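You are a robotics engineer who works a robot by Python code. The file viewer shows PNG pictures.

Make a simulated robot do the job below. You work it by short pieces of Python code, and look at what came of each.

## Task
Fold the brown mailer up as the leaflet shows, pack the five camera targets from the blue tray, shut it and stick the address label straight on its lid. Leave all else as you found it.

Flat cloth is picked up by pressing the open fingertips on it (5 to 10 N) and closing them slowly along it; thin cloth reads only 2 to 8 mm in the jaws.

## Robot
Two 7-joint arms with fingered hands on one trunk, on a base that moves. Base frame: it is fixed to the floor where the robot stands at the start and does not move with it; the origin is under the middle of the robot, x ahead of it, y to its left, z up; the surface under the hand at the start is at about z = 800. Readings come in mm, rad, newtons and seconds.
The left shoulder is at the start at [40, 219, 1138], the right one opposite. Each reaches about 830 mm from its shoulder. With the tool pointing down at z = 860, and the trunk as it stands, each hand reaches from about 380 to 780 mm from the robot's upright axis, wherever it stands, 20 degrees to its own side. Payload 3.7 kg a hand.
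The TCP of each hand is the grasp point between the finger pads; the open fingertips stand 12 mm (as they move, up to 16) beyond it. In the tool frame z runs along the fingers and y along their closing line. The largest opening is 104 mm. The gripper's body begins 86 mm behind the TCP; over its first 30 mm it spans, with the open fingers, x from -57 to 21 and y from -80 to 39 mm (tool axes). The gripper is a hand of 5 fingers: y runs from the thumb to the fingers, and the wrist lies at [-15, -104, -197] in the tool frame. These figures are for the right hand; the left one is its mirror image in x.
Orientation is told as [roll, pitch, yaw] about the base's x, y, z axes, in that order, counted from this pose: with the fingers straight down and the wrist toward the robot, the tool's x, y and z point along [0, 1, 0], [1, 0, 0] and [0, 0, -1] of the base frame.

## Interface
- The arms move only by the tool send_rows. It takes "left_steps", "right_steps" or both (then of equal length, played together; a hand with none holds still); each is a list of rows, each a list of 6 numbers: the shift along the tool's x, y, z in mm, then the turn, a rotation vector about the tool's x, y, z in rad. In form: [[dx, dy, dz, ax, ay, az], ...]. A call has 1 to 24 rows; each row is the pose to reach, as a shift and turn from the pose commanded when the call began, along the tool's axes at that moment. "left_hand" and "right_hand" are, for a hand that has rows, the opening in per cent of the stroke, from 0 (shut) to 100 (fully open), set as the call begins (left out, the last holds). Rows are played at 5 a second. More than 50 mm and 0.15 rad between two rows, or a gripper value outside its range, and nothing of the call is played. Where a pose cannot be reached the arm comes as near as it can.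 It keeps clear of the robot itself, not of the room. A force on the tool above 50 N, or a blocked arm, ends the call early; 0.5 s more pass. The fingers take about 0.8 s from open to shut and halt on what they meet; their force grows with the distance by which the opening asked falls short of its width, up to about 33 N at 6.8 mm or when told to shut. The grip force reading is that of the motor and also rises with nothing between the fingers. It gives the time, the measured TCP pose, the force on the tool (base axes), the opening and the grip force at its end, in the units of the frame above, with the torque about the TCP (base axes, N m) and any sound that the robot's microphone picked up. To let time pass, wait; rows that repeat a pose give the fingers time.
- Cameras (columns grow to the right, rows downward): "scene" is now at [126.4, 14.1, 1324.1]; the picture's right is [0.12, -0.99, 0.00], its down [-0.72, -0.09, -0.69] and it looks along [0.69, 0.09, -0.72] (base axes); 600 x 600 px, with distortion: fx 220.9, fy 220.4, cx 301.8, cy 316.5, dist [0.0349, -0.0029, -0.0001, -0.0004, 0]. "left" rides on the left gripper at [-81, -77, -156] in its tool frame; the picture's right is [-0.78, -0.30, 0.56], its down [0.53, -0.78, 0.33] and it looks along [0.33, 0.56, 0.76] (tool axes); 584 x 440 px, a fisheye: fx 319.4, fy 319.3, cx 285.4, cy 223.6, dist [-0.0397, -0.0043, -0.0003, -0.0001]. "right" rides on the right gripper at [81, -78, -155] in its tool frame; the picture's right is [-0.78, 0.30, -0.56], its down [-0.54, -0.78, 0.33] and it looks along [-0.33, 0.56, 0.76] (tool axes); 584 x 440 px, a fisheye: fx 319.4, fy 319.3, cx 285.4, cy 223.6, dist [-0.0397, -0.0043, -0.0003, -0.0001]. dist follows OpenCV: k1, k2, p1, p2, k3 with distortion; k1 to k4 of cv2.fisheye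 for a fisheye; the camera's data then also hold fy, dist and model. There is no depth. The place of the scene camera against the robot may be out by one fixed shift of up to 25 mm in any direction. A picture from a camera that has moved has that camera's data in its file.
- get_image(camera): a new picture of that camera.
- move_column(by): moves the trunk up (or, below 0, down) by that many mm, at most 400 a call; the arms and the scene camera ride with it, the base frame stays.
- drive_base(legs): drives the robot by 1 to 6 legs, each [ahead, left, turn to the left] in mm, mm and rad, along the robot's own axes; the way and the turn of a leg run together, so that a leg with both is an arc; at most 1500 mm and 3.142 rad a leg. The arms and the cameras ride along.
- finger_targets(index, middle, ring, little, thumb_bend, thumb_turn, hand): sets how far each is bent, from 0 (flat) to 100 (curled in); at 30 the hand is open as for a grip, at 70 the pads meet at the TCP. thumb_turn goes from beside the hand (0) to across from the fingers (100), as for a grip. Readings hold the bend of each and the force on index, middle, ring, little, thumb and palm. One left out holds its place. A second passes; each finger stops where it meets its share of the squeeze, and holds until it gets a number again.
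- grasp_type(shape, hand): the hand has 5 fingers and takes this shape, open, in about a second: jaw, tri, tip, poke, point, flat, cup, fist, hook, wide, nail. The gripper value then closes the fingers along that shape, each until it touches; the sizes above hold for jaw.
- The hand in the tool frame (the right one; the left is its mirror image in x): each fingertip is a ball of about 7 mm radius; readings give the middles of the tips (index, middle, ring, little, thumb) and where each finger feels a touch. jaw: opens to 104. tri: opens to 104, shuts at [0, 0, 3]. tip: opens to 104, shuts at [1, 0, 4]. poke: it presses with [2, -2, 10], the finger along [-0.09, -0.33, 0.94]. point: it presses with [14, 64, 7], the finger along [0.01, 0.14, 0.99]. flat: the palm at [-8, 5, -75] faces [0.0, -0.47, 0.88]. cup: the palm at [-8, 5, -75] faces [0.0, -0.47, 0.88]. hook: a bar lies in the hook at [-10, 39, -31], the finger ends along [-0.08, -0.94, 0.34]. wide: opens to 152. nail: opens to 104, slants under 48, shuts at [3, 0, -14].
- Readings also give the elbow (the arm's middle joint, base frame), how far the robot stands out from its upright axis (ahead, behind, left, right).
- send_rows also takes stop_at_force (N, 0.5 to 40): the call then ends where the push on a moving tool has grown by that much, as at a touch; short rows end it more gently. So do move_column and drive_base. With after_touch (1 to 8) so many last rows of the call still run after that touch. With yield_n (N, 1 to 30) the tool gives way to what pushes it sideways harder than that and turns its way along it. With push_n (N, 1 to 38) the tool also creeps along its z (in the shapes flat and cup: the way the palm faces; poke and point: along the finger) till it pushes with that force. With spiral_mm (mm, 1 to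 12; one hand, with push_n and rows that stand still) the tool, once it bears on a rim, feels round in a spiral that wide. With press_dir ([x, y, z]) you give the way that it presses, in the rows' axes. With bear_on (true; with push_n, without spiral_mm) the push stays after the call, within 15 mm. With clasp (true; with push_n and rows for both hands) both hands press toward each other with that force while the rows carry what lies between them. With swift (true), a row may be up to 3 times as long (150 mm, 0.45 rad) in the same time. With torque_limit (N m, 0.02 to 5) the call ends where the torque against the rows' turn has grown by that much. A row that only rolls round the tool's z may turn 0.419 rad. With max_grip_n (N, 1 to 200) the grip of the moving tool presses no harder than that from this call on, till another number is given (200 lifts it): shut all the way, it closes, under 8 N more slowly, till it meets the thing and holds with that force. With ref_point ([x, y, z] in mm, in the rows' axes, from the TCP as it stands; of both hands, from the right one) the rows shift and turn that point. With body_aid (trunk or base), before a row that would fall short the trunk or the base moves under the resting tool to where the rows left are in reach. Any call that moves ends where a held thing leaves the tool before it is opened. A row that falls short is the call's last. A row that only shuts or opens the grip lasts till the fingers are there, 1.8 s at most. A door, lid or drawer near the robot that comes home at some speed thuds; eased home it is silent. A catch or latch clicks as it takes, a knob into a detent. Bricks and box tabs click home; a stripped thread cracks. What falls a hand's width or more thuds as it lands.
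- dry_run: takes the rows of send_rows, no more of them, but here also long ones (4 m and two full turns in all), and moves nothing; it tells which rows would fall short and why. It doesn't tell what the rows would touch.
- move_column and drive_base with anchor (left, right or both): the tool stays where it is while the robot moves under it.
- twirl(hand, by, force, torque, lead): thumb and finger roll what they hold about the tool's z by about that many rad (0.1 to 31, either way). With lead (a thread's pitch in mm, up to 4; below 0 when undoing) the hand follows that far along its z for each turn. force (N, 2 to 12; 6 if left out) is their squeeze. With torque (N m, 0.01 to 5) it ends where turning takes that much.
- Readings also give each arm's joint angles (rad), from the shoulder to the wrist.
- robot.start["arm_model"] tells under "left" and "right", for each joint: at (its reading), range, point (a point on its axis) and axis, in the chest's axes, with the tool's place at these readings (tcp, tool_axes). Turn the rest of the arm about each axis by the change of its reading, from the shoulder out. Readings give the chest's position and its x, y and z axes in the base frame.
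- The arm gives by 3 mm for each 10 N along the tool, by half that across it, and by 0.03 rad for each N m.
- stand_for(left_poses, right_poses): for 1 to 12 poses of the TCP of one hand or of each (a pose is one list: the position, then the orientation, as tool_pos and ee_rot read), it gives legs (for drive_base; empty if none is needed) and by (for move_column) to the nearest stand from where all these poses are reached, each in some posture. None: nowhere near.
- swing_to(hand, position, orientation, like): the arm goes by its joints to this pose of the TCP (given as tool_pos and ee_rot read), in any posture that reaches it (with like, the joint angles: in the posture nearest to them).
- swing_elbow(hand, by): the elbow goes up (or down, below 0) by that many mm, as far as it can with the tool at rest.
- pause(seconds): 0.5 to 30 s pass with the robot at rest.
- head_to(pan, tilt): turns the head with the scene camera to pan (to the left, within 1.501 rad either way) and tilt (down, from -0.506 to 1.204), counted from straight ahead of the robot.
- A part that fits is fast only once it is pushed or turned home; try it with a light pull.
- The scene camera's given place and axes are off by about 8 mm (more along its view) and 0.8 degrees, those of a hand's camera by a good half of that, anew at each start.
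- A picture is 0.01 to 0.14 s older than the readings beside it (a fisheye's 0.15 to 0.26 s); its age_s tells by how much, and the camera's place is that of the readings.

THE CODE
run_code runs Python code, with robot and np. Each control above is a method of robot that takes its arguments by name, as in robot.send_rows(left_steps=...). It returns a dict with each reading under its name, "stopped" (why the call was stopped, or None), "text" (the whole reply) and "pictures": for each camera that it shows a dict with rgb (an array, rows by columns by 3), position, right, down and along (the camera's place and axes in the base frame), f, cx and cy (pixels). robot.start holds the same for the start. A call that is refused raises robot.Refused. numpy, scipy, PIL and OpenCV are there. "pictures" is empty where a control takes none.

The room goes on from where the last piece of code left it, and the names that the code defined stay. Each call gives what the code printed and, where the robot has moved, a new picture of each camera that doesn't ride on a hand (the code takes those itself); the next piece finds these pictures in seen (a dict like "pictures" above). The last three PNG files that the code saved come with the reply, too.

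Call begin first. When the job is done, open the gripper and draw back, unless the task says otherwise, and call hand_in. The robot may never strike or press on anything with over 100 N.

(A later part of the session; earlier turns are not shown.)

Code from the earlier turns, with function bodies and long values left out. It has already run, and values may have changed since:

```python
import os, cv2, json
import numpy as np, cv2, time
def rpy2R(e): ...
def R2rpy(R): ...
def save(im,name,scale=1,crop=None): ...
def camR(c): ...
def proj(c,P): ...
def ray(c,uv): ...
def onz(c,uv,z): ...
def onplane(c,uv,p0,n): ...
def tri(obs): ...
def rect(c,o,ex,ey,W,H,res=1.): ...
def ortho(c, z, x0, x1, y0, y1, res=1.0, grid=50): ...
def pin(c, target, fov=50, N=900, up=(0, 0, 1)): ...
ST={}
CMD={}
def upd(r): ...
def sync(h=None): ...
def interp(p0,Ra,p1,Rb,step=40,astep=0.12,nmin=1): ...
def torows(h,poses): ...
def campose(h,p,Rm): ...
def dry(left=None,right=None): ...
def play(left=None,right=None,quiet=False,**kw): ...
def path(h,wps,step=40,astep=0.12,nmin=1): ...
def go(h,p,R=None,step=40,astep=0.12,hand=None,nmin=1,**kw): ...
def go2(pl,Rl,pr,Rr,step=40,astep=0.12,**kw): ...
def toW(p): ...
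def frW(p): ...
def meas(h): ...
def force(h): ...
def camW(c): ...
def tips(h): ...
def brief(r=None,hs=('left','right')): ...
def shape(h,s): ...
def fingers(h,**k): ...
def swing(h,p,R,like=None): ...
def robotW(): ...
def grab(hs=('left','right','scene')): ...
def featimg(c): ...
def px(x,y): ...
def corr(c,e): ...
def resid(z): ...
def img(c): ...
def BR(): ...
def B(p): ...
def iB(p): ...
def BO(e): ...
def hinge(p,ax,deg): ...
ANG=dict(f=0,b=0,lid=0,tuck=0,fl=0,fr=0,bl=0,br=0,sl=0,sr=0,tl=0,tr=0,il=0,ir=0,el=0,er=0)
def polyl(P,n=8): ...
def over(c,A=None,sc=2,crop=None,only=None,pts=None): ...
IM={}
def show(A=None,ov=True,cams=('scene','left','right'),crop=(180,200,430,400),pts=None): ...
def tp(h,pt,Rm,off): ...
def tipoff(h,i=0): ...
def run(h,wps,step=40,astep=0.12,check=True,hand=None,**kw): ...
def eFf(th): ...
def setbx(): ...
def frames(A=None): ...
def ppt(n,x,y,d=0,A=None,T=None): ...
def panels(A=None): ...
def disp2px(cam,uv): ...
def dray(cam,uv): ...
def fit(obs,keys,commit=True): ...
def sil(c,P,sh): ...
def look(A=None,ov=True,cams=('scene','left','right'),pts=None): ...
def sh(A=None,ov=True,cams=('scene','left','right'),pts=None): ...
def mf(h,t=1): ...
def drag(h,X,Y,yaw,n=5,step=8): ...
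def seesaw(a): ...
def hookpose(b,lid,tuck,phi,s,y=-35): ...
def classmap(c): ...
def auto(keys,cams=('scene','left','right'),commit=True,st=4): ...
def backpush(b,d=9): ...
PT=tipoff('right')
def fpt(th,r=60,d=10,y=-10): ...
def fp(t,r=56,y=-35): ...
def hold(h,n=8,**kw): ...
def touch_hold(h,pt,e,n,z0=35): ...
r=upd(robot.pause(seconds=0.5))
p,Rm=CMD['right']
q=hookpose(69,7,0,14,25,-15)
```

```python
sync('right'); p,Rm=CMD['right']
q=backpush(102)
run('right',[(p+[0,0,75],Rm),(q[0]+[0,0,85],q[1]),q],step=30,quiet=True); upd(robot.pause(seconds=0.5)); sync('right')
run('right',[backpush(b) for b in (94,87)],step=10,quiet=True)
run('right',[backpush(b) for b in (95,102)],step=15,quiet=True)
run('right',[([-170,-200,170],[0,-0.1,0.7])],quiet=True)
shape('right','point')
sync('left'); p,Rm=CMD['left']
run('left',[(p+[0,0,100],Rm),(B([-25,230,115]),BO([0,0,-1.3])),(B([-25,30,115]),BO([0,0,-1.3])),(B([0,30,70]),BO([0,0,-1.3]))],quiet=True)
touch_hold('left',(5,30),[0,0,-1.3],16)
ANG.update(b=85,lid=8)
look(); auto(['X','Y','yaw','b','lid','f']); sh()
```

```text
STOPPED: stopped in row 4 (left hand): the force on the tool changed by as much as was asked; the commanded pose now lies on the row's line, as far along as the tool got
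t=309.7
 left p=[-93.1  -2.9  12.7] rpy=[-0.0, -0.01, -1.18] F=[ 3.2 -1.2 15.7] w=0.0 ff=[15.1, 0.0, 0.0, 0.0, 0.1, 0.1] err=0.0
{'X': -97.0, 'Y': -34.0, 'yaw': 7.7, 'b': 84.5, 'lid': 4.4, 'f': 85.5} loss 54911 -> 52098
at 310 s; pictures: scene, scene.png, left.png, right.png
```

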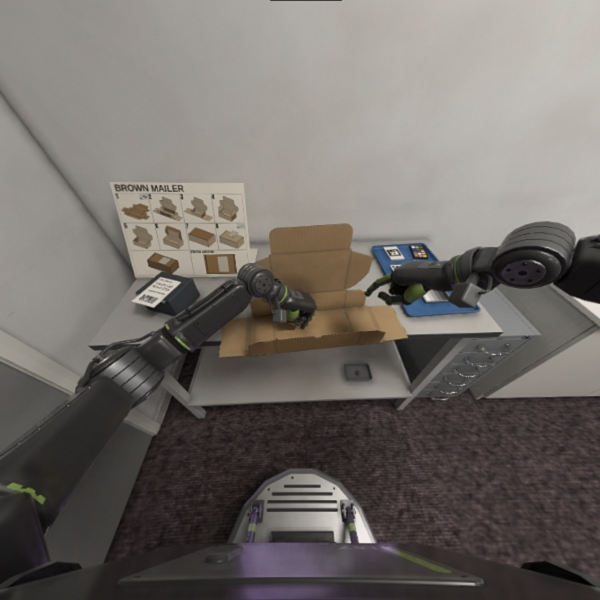

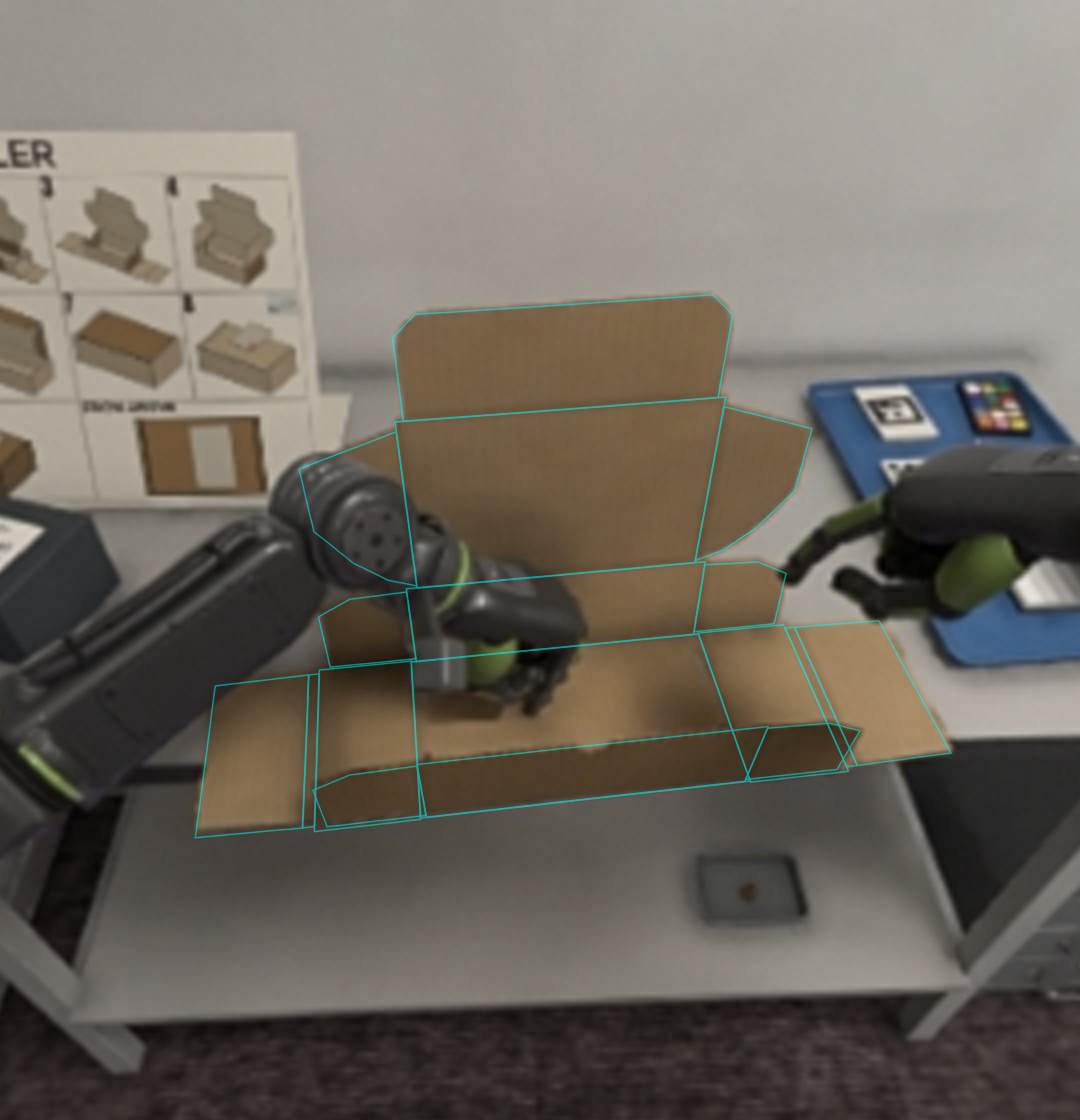

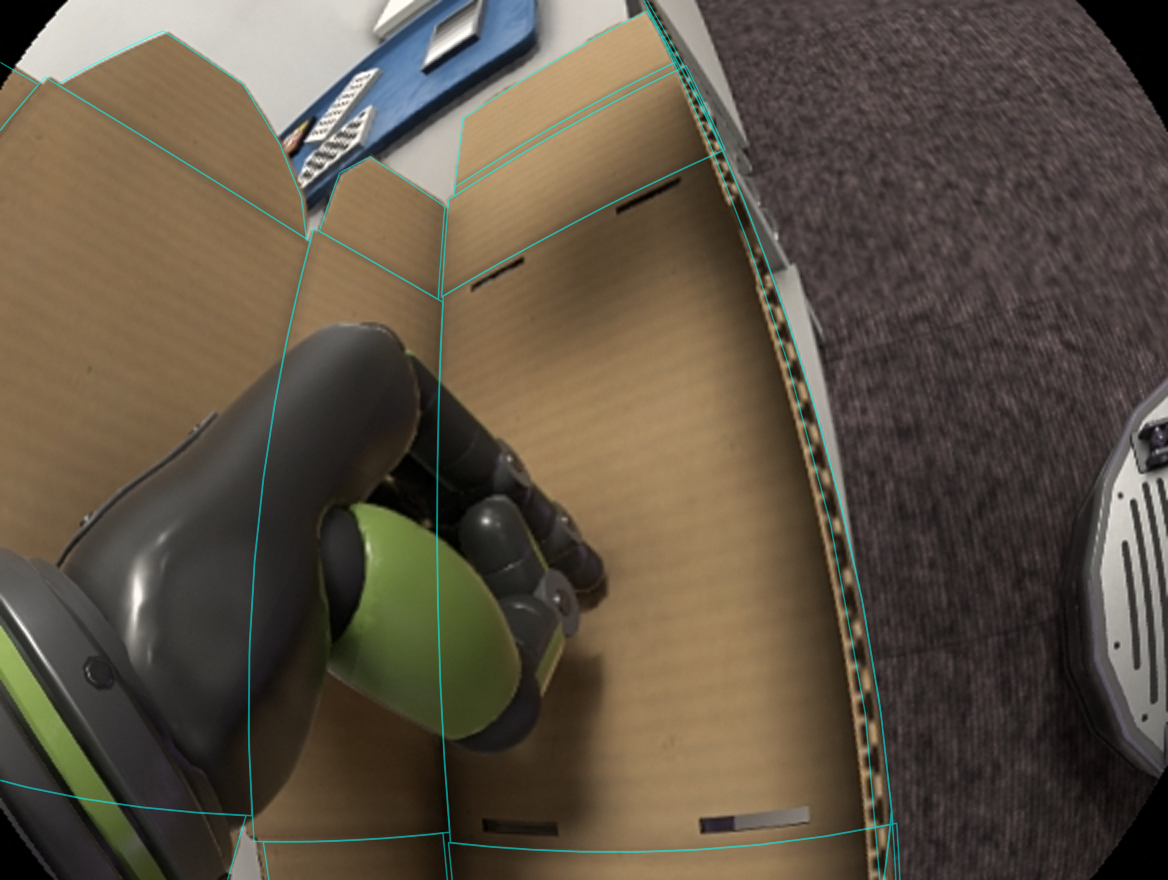

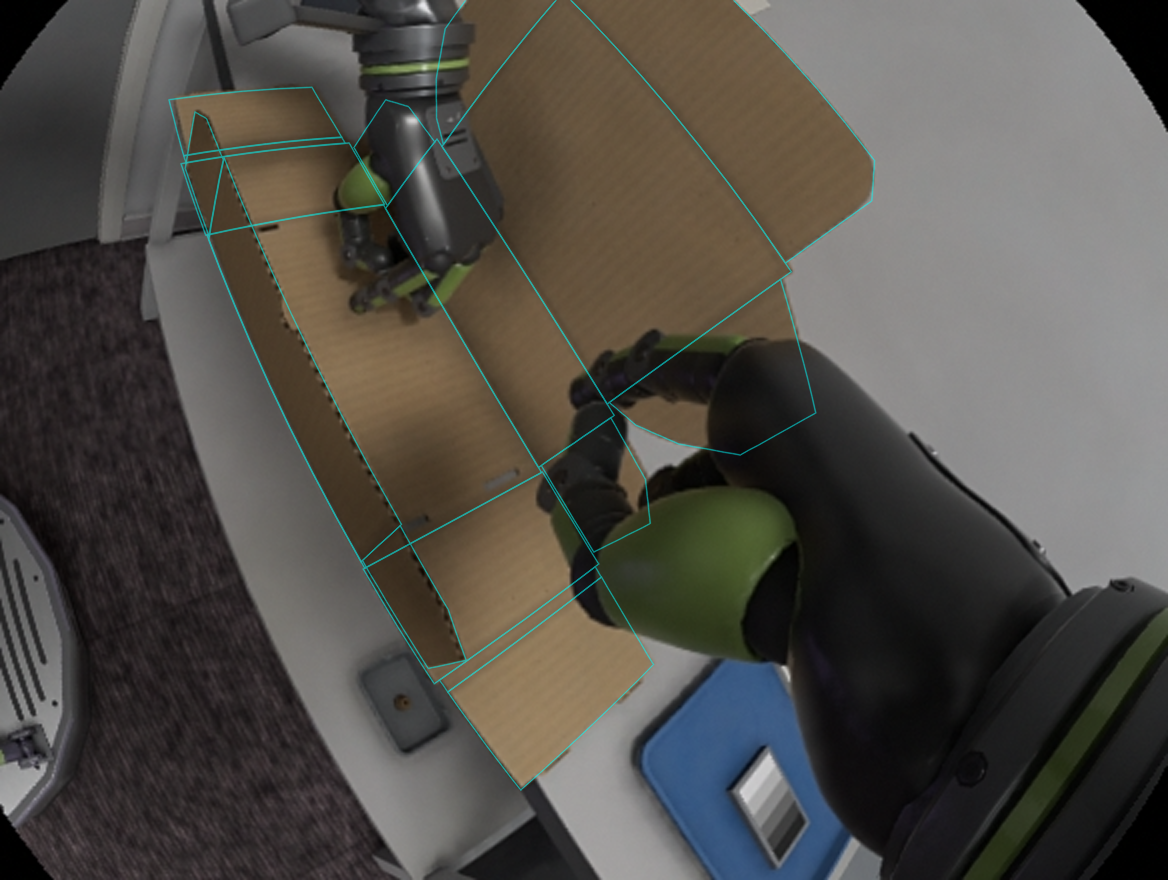

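```python
upd(robot.pause(seconds=0.5)); sync('right'); PT=tipoff('right'); print(PT)
def flap_pose(h,w,beta,yaw,r=50,z=34,d=10,pit=-0.45,wall=89):
    s=1 if h=='left' else -1; n=w+('l' if s>0 else 'r'); sx=1 if w=='b' else -1
    P=ppt(n,sx*(70+z),s*(113+r),-d,{n:beta,w:wall})
    return tp(h,P,BO([0,pit,-s*np.radians(yaw)]),PT)
q=flap_pose('right','b',-18,95,r=54,wall=85)
wp=[(q[0]+[-60,-110,90],q[1]),(q[0]+[0,-70,30],q[1]),q]
arc=[flap_pose('right','b',b,y,r=r) for b,y,r in ((0,95,54),(15,95,54),(30,95,53),(45,92,52),(60,86,51),(75,78,50),(90,68,50),(105,60,50),(116,55,50),(126,52,50))]
print(dry(right=wp+arc))
```

```text
[14.4 63.  -0.1]
right hand would fall short: row 1, 2, 3, 4, 5, 6, 7, 8 (row 1: the arm is stretched; short by 55.0 mm and 0.279 rad; another posture of the arm reaches the last pose; with body_aid the robot looks for a place from which the rows are in reach)
right fingertips at the last pose, as now bent (base frame): [[514.0, -207.0, 835.0], [462.0, -281.0, 856.0], [469.0, -296.0, 859.0], [476.0, -306.0, 864.0], [481.0, -230.0, 845.0]]
at 310 s; pictures: scene
```

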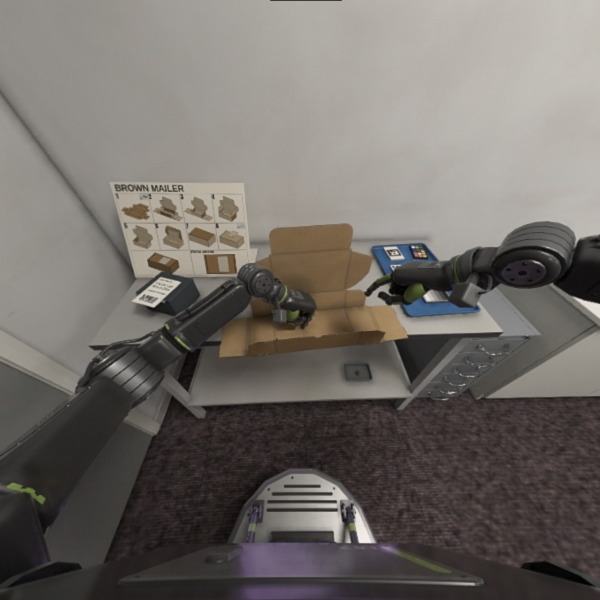

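```python
def unhold(h,dz=15):
    sync(h); p,Rm=CMD[h]; go(h,p+[0,0,dz],quiet=True)
def drive(dx,dy=0,anchor='both'):
    k={'anchor':anchor} if anchor else {}
    r=upd(robot.drive_base(legs=[[dx,dy,0]],**k)); print(r['stopped'],robotW()); sync()
unhold('left')
run('right',[([-100,-260,150],BO([0,-0.3,1.2]))],quiet=True)
drive(135)
touch_hold('left',(5,30),[0,0,-1.3],16,z0=25)
sync('right')
print(dry(right=wp+arc))
```

```text
None [-491.4    2.5    0. ]
STOPPED: stopped in row 4 (left hand): the force on the tool changed by as much as was asked; the commanded pose now lies on the row's line, as far along as the tool got
t=321.3
 left p=[-95.2  -5.   13.2] rpy=[0.0, -0.02, -1.17] F=[ 0.4 -0.3 15.5] w=0.0 ff=[16.3, 0.0, 0.0, 0.0, 0.1, 0.0] err=0.0
right hand would fall short: row 2, 3 (row 2: joint 6 at its end (1 is at the shoulder); short by 42.0 mm and 0.0 rad; another posture of the arm reaches the last pose; with body_aid the robot looks for a place from which the rows are in reach)
right fingertips at the last pose, as now bent (base frame): [[515.0, -208.0, 833.0], [463.0, -282.0, 855.0], [470.0, -297.0, 858.0], [477.0, -307.0, 863.0], [482.0, -231.0, 844.0]]
at 321 s; pictures: scene
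```

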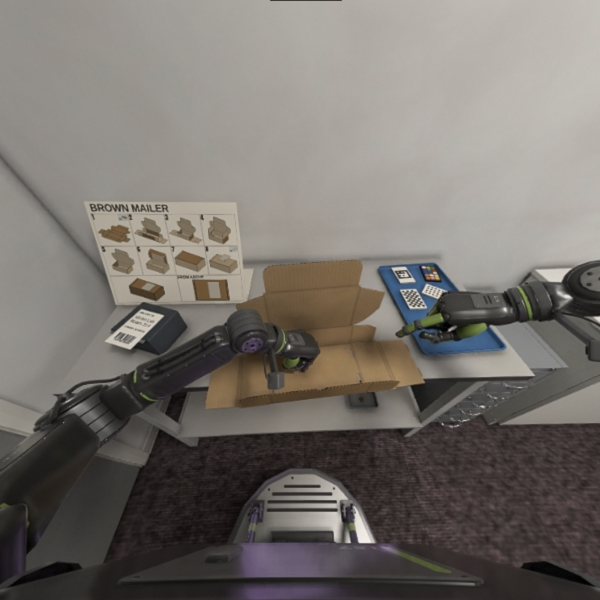

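```python
q=flap_pose('right','b',-16,80,r=54,wall=85)
wp=[(q[0]+[-20,-70,70],q[1]),(q[0]+[5,-45,20],q[1]),q]
arc=[flap_pose('right','b',b,y,r=r) for b,y,r in ((0,80,54),(15,82,54),(30,82,53),(45,82,52),(60,80,51),(75,76,50),(90,68,50),(105,60,50),(116,55,50),(126,52,50))]
print(dry(right=wp+arc))
run('right',wp,step=25); upd(robot.pause(seconds=0.5)); sync('right')
look(); auto(['X','Y','yaw','b','lid']); sh()
```

```text
every row is in reach
right fingertips at the last pose, as now bent (base frame): [[515.0, -208.0, 833.0], [463.0, -282.0, 855.0], [470.0, -297.0, 858.0], [477.0, -307.0, 863.0], [482.0, -231.0, 844.0]]
t=324.2
 right p=[  35.7 -238.5    3.1] rpy=[0.0, -0.45, 1.53] F=[1.4 0.3 0.2] w=96.0 ff=[0.0, 0.0, 0.0, 0.0, 0.0, 0.0] err=1.3
{'X': -96.5, 'Y': -34.5, 'yaw': 7.3, 'b': 83.2, 'lid': 5.5} loss 39571 -> 38707
at 325 s; pictures: scene, scene.png, left.png, right.png
```

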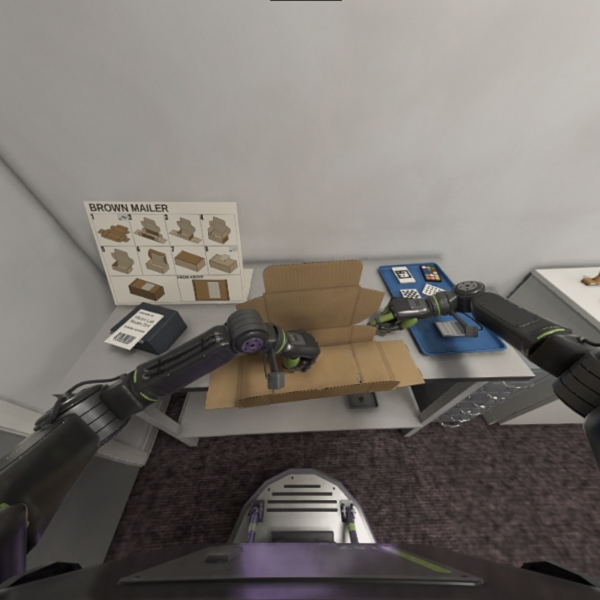

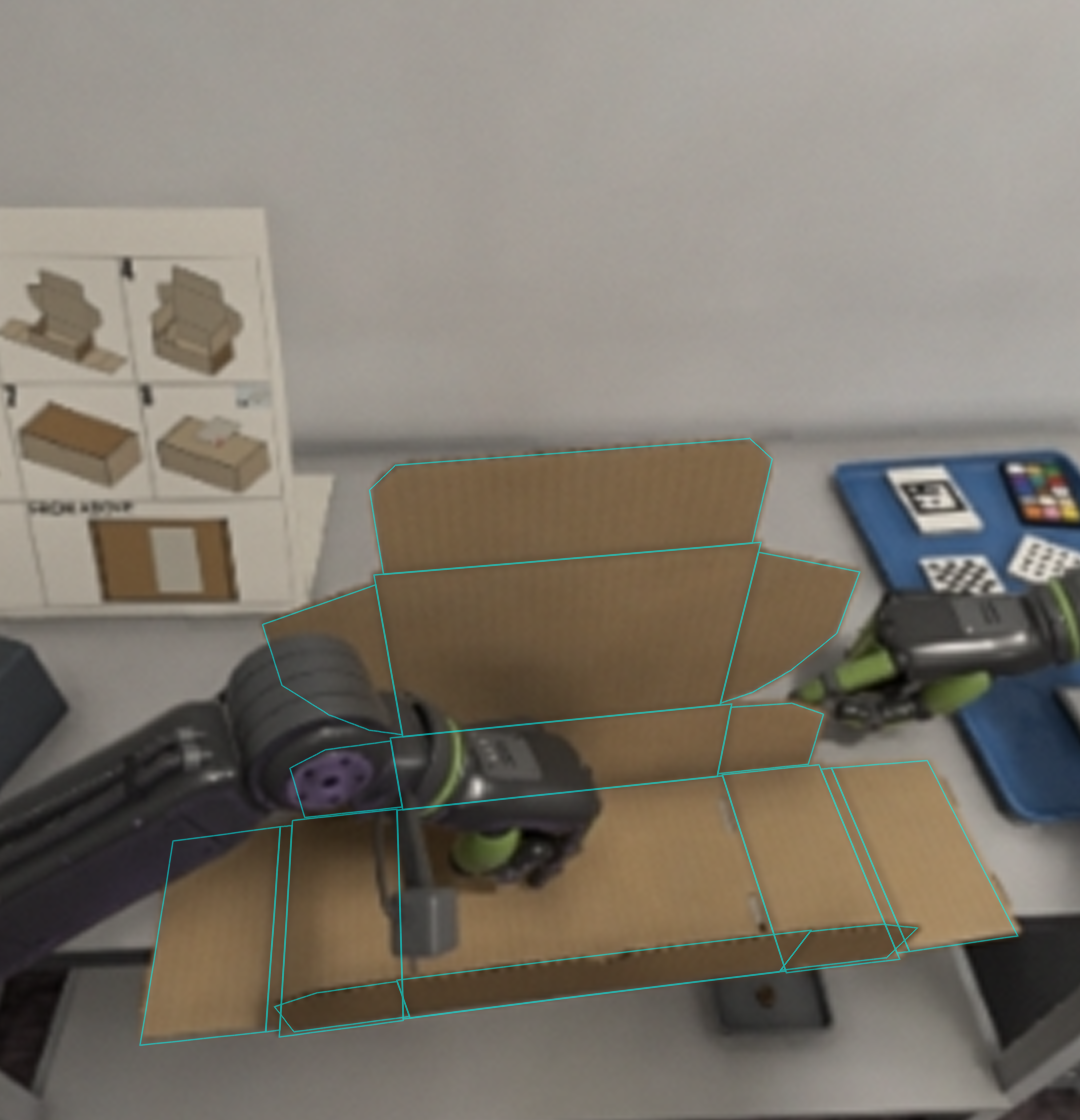

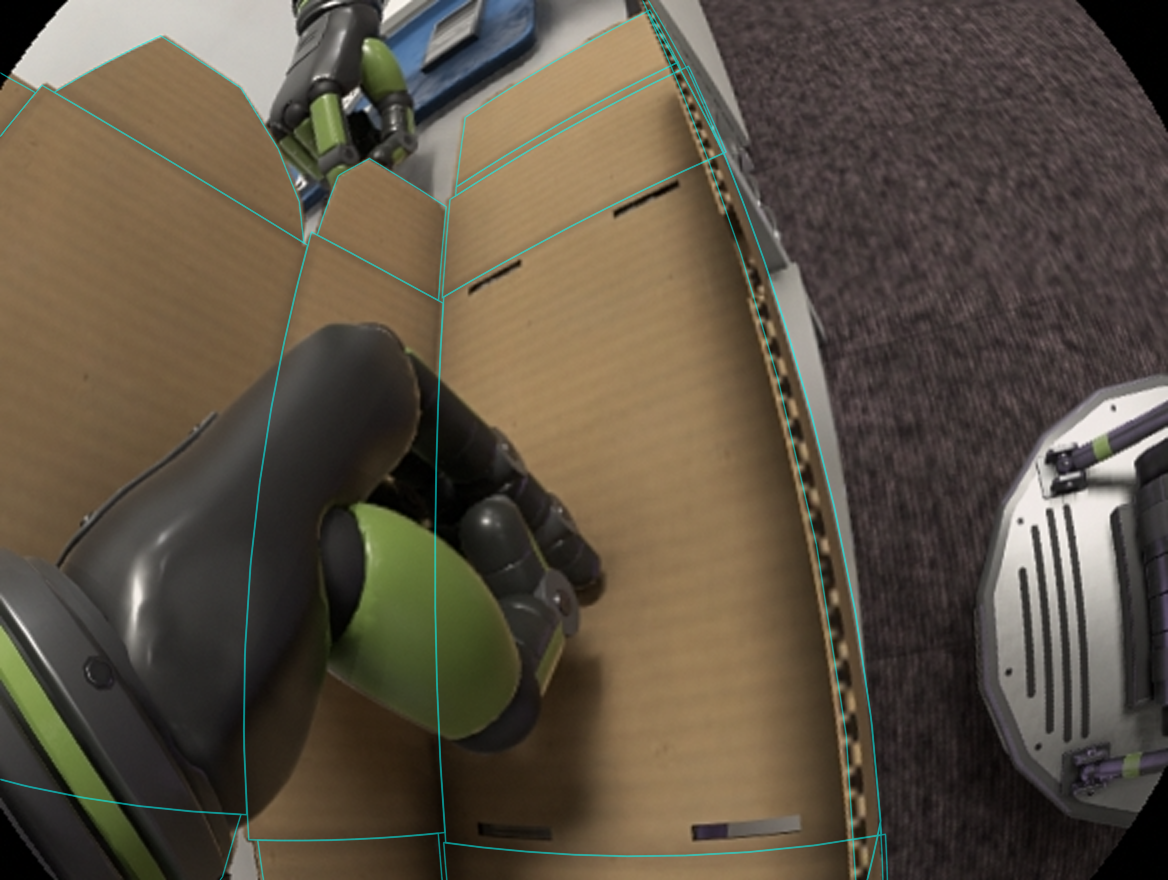

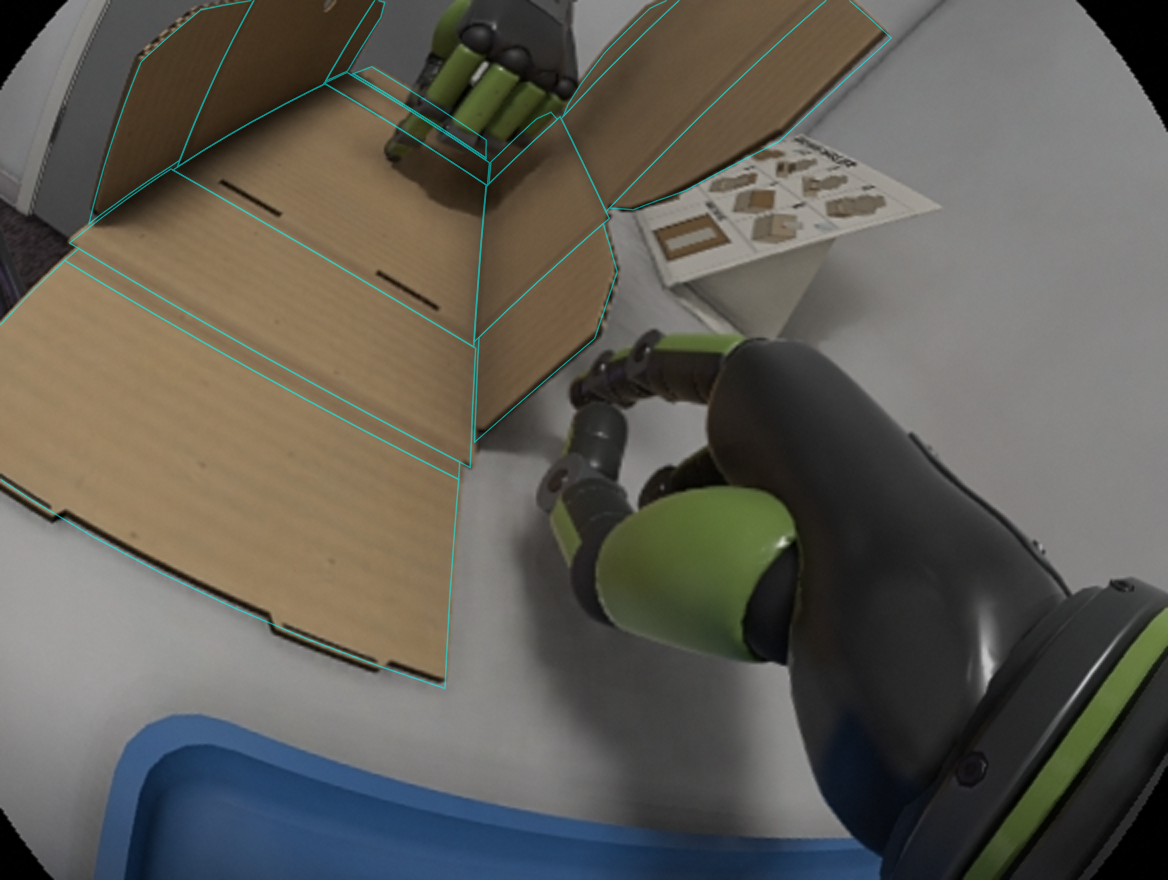

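```python
arc=[flap_pose('right','b',b,y,r=r) for b,y,r in ((0,80,54),(15,82,54),(30,82,53),(45,82,52),(60,80,51),(75,76,50),(90,68,50),(105,60,50),(116,55,50),(126,52,50))]
run('right',arc[:5],step=10,stop_at_force=8); print(mf('right'))
ANG.update(br=60,b=89); look(); sh(cams=('left',)); os.rename('left.png','left0.png')
if not ST['stopped']:
    run('right',arc[5:],step=10,stop_at_force=8); print(mf('right'))
ANG.update(br=126); look(cams=('left','right')); os.utime('left0.png')
```

```text
t=328.9
 right p=[ -32.2 -233.3    6.3] rpy=[0.0, -0.45, 1.53] F=[ 1.8 -1.8 -0.9] w=96.0 ff=[1.3, 0.0, 0.0, 0.0, 0.1, 0.0] err=1.2
[ 0.8 -0.8 -0.3]
t=333.2
 right p=[ -75.5 -179.6    6.3] rpy=[0.0, -0.45, 1.03] F=[-0.3 -1.3  0. ] w=0.0 ff=[1.0, 0.0, 0.0, 0.0, 0.1, 0.0] err=1.7
[-0.5 -0.7  0.1]
at 334 s; pictures: scene, left.png, left0.png, right.png
```

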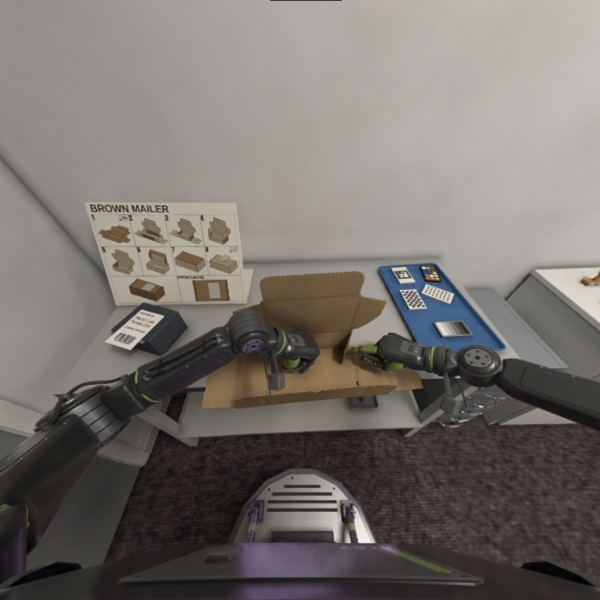

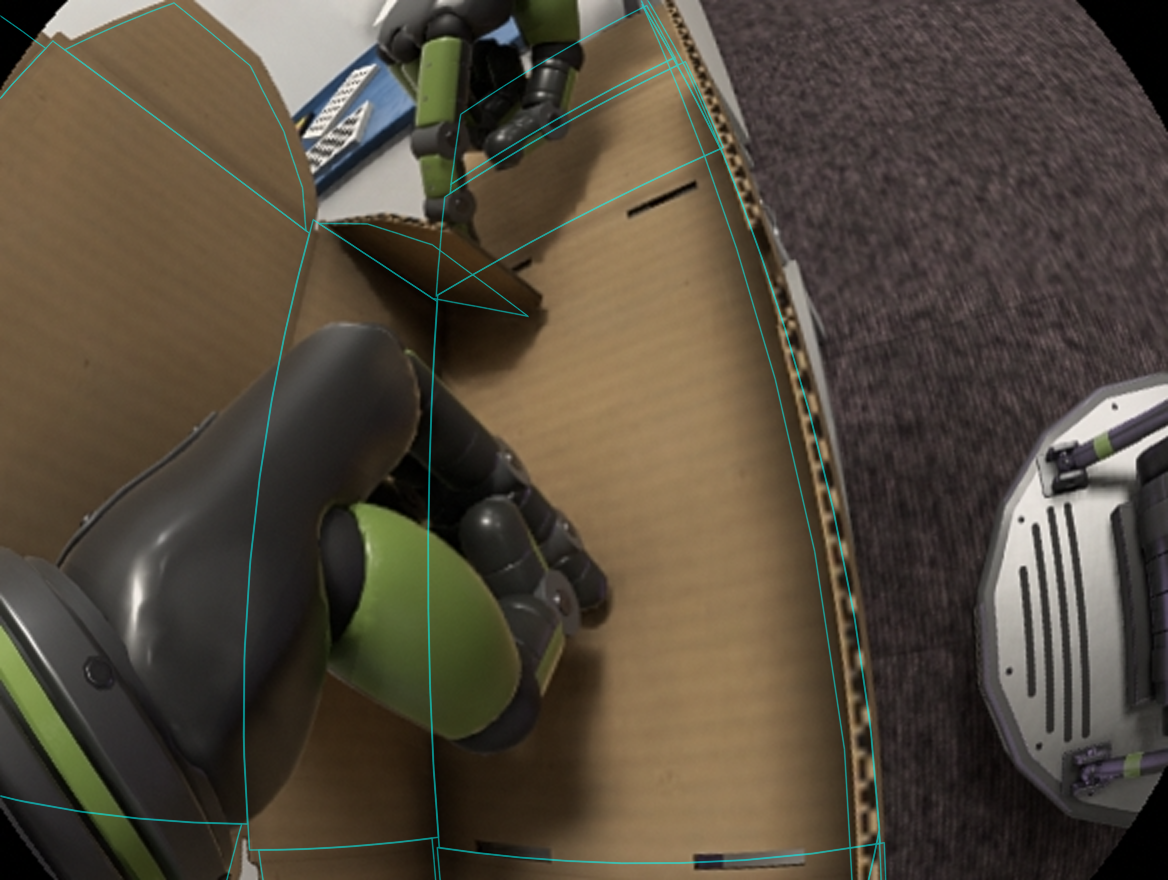

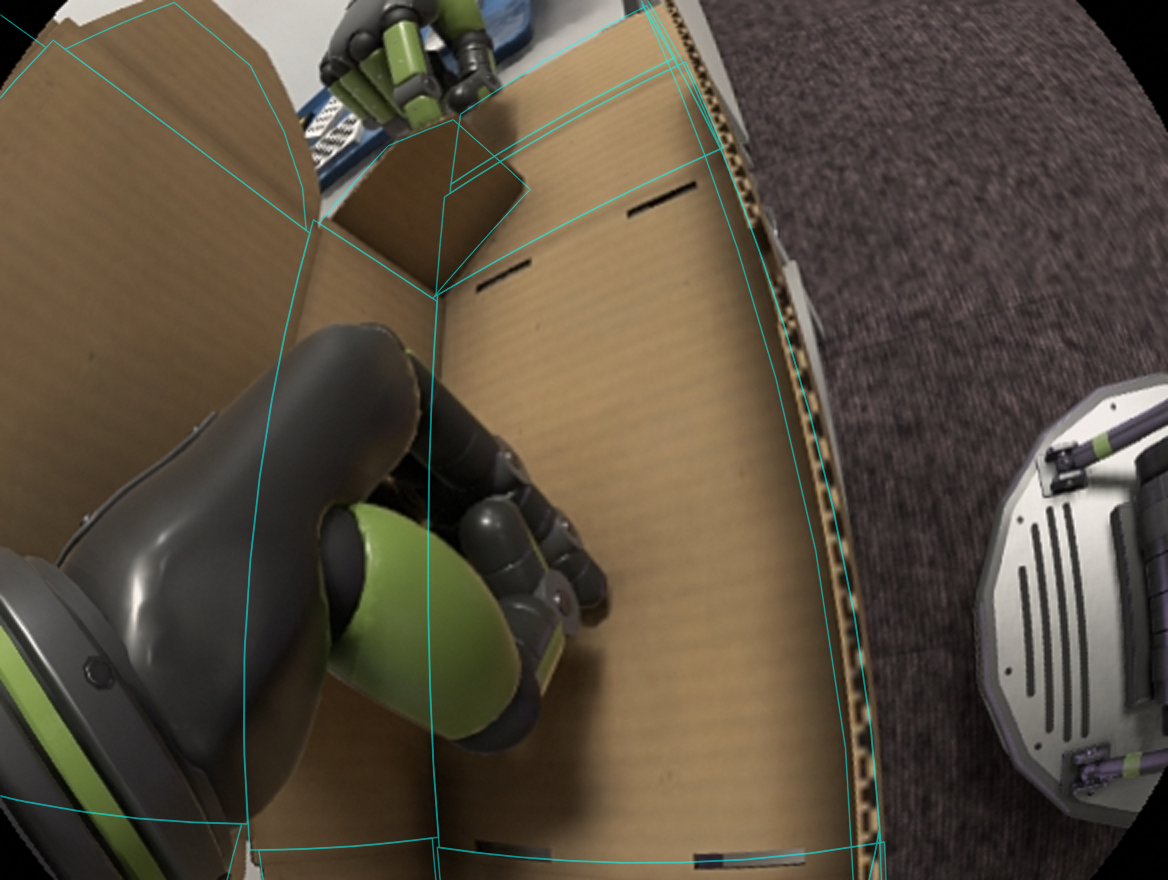

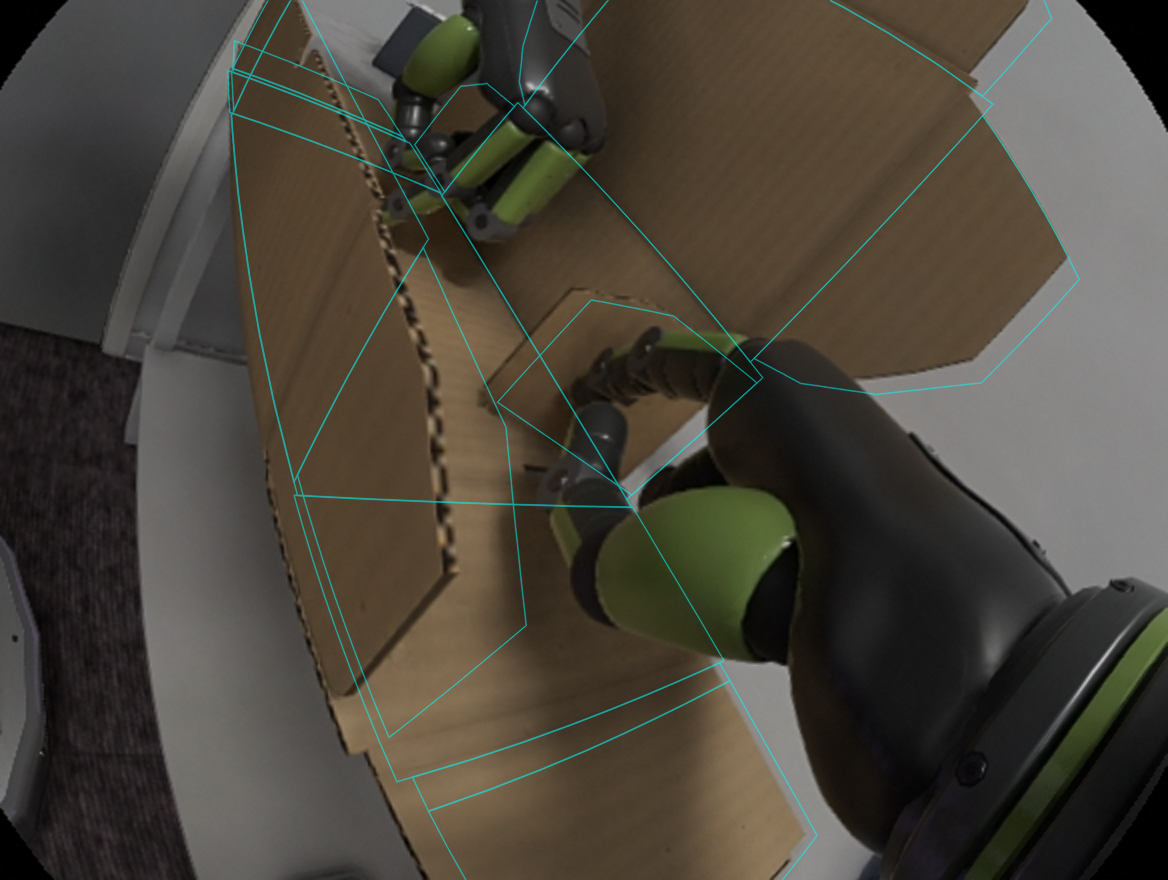

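```python
IM['scene']=img('scene'); ANG.update(br=118)
auto(['X','Y','yaw','b','lid','f'])
run('right',[flap_pose('right','b',124,52)],step=5,quiet=True)
run('right',[flap_pose('right','b',b,y) for b,y in ((110,58),(95,66),(80,74),(68,80))],step=12,quiet=True)
ANG.update(br=88); look(); auto(['X','Y','yaw','b','lid','f']); sh()
```

```text
{'X': -101.5, 'Y': -28.0, 'yaw': 6.1, 'b': 90.0, 'lid': 4.1, 'f': 85.0} loss 48248 -> 36855
{'X': -102.0, 'Y': -29.5, 'yaw': 6.0, 'b': 88.5, 'lid': 5.2, 'f': 83.8} loss 39970 -> 38907
at 337 s; pictures: scene, scene.png, left.png, right.png
```

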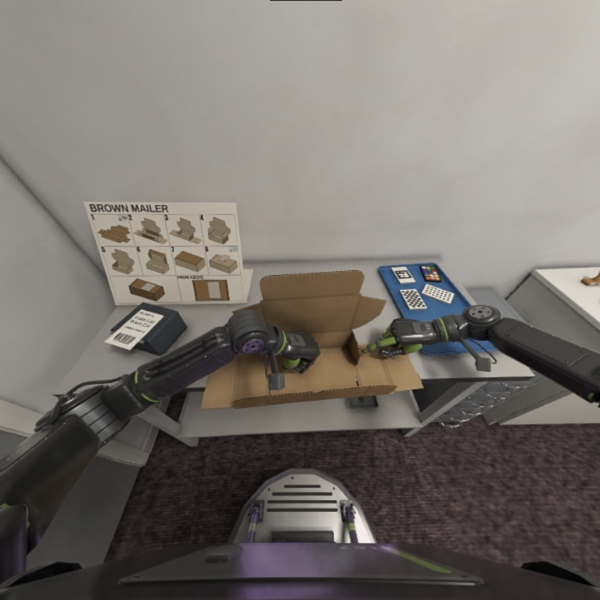

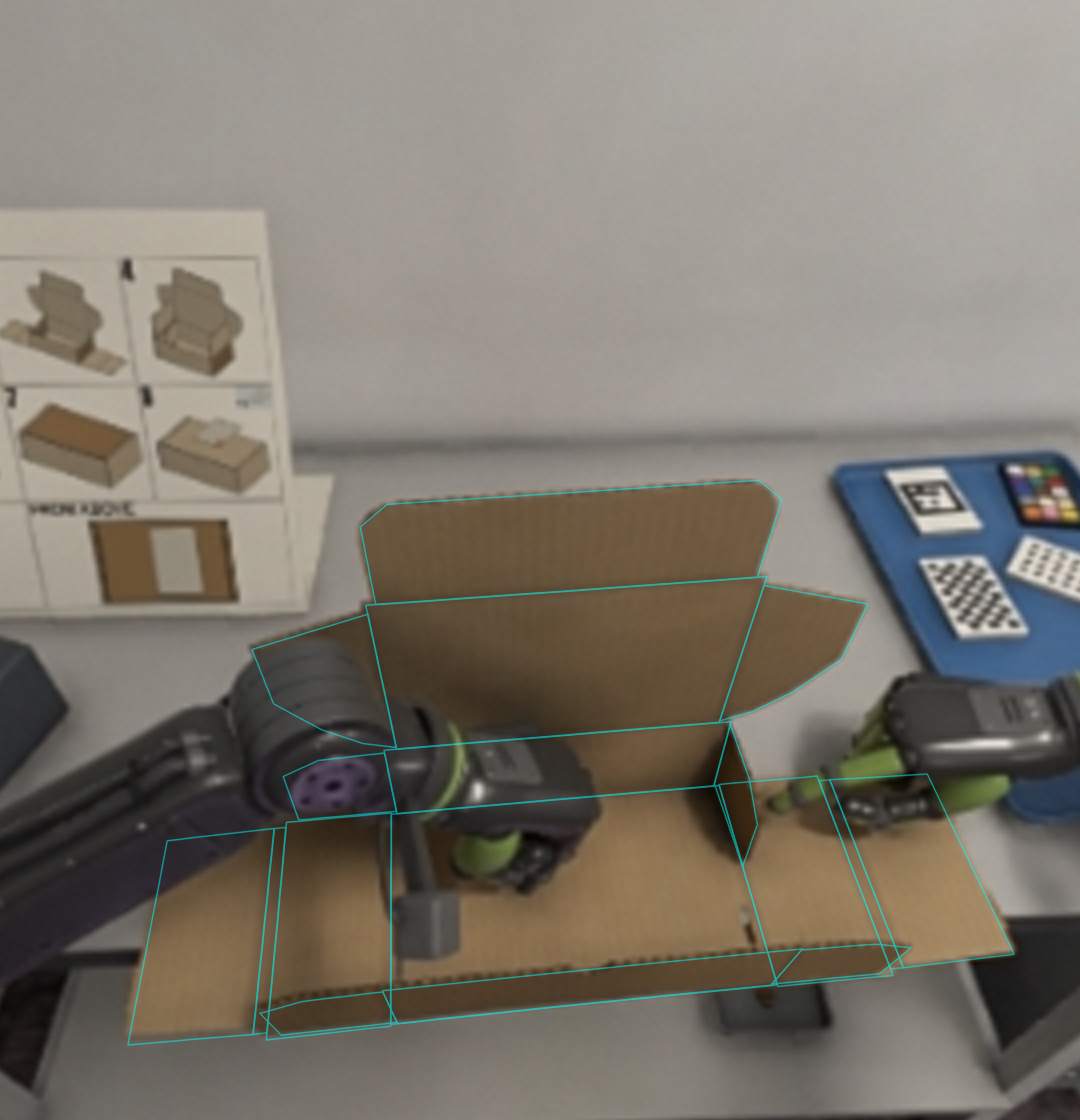

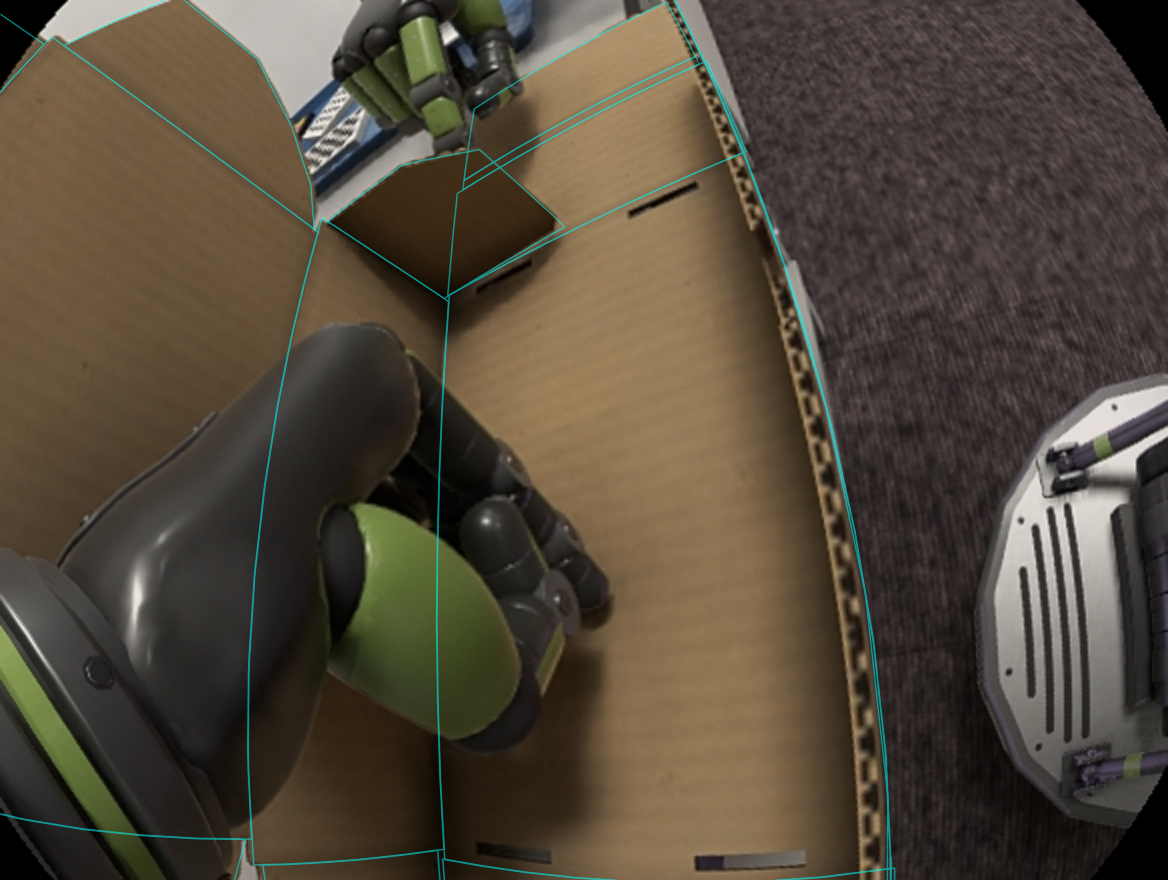

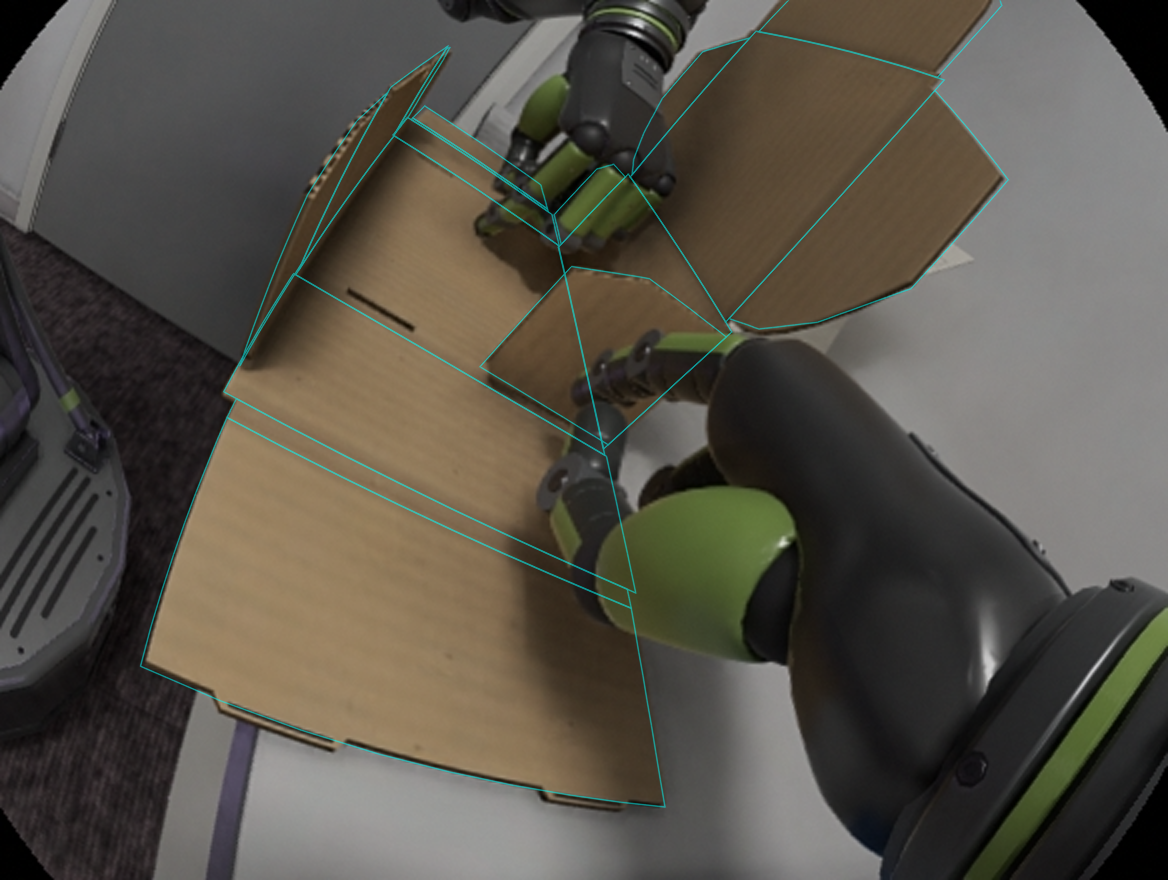

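```python
run('right',[flap_pose('right','b',b,y) for b,y in ((90,68),(110,58),(122,53),(129,52))],step=12,quiet=True)
run('right',[flap_pose('right','b',b,y) for b,y in ((110,58),(95,66),(80,74),(68,80))],step=12,quiet=True)
upd(robot.pause(seconds=0.5)); sync('right'); p,Rm=CMD['right']
q=flap_pose('right','f',-18,62,r=52,wall=85)
wp=[(p+[0,-50,10],Rm),(q[0]+[10,-75,20],q[1]),(q[0]+[-8,-35,5],q[1]),q]
arc=[flap_pose('right','f',b,y,r=r) for b,y,r in ((0,62,52),(15,62,52),(30,64,52),(45,68,51),(60,74,50),(75,82,50),(90,88,50),(105,92,50),(118,94,50),(128,94,50))]
print(dry(right=wp+arc))
run('right',wp,step=25); upd(robot.pause(seconds=0.5)); sync('right')
ANG['br']=90; look(); auto(['X','Y','yaw','b','lid','f']); sh()
```

```text
every row is in reach
right fingertips at the last pose, as now bent (base frame): [[458.0, -189.0, 834.0], [467.0, -279.0, 855.0], [482.0, -286.0, 858.0], [494.0, -289.0, 863.0], [448.0, -228.0, 845.0]]
t=346.4
 right p=[-194.2 -256.7    5. ] rpy=[0.0, -0.45, 1.19] F=[-0.9 -0.2 -0.2] w=96.2 ff=[0.0, 0.0, 0.0, 0.1, 0.0, 0.0] err=1.5
{'X': -102.5, 'Y': -28.5, 'yaw': 6.0, 'b': 87.9, 'lid': 5.2, 'f': 85.1} loss 37337 -> 36675
at 347 s; pictures: scene, scene.png, left.png, right.png
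```

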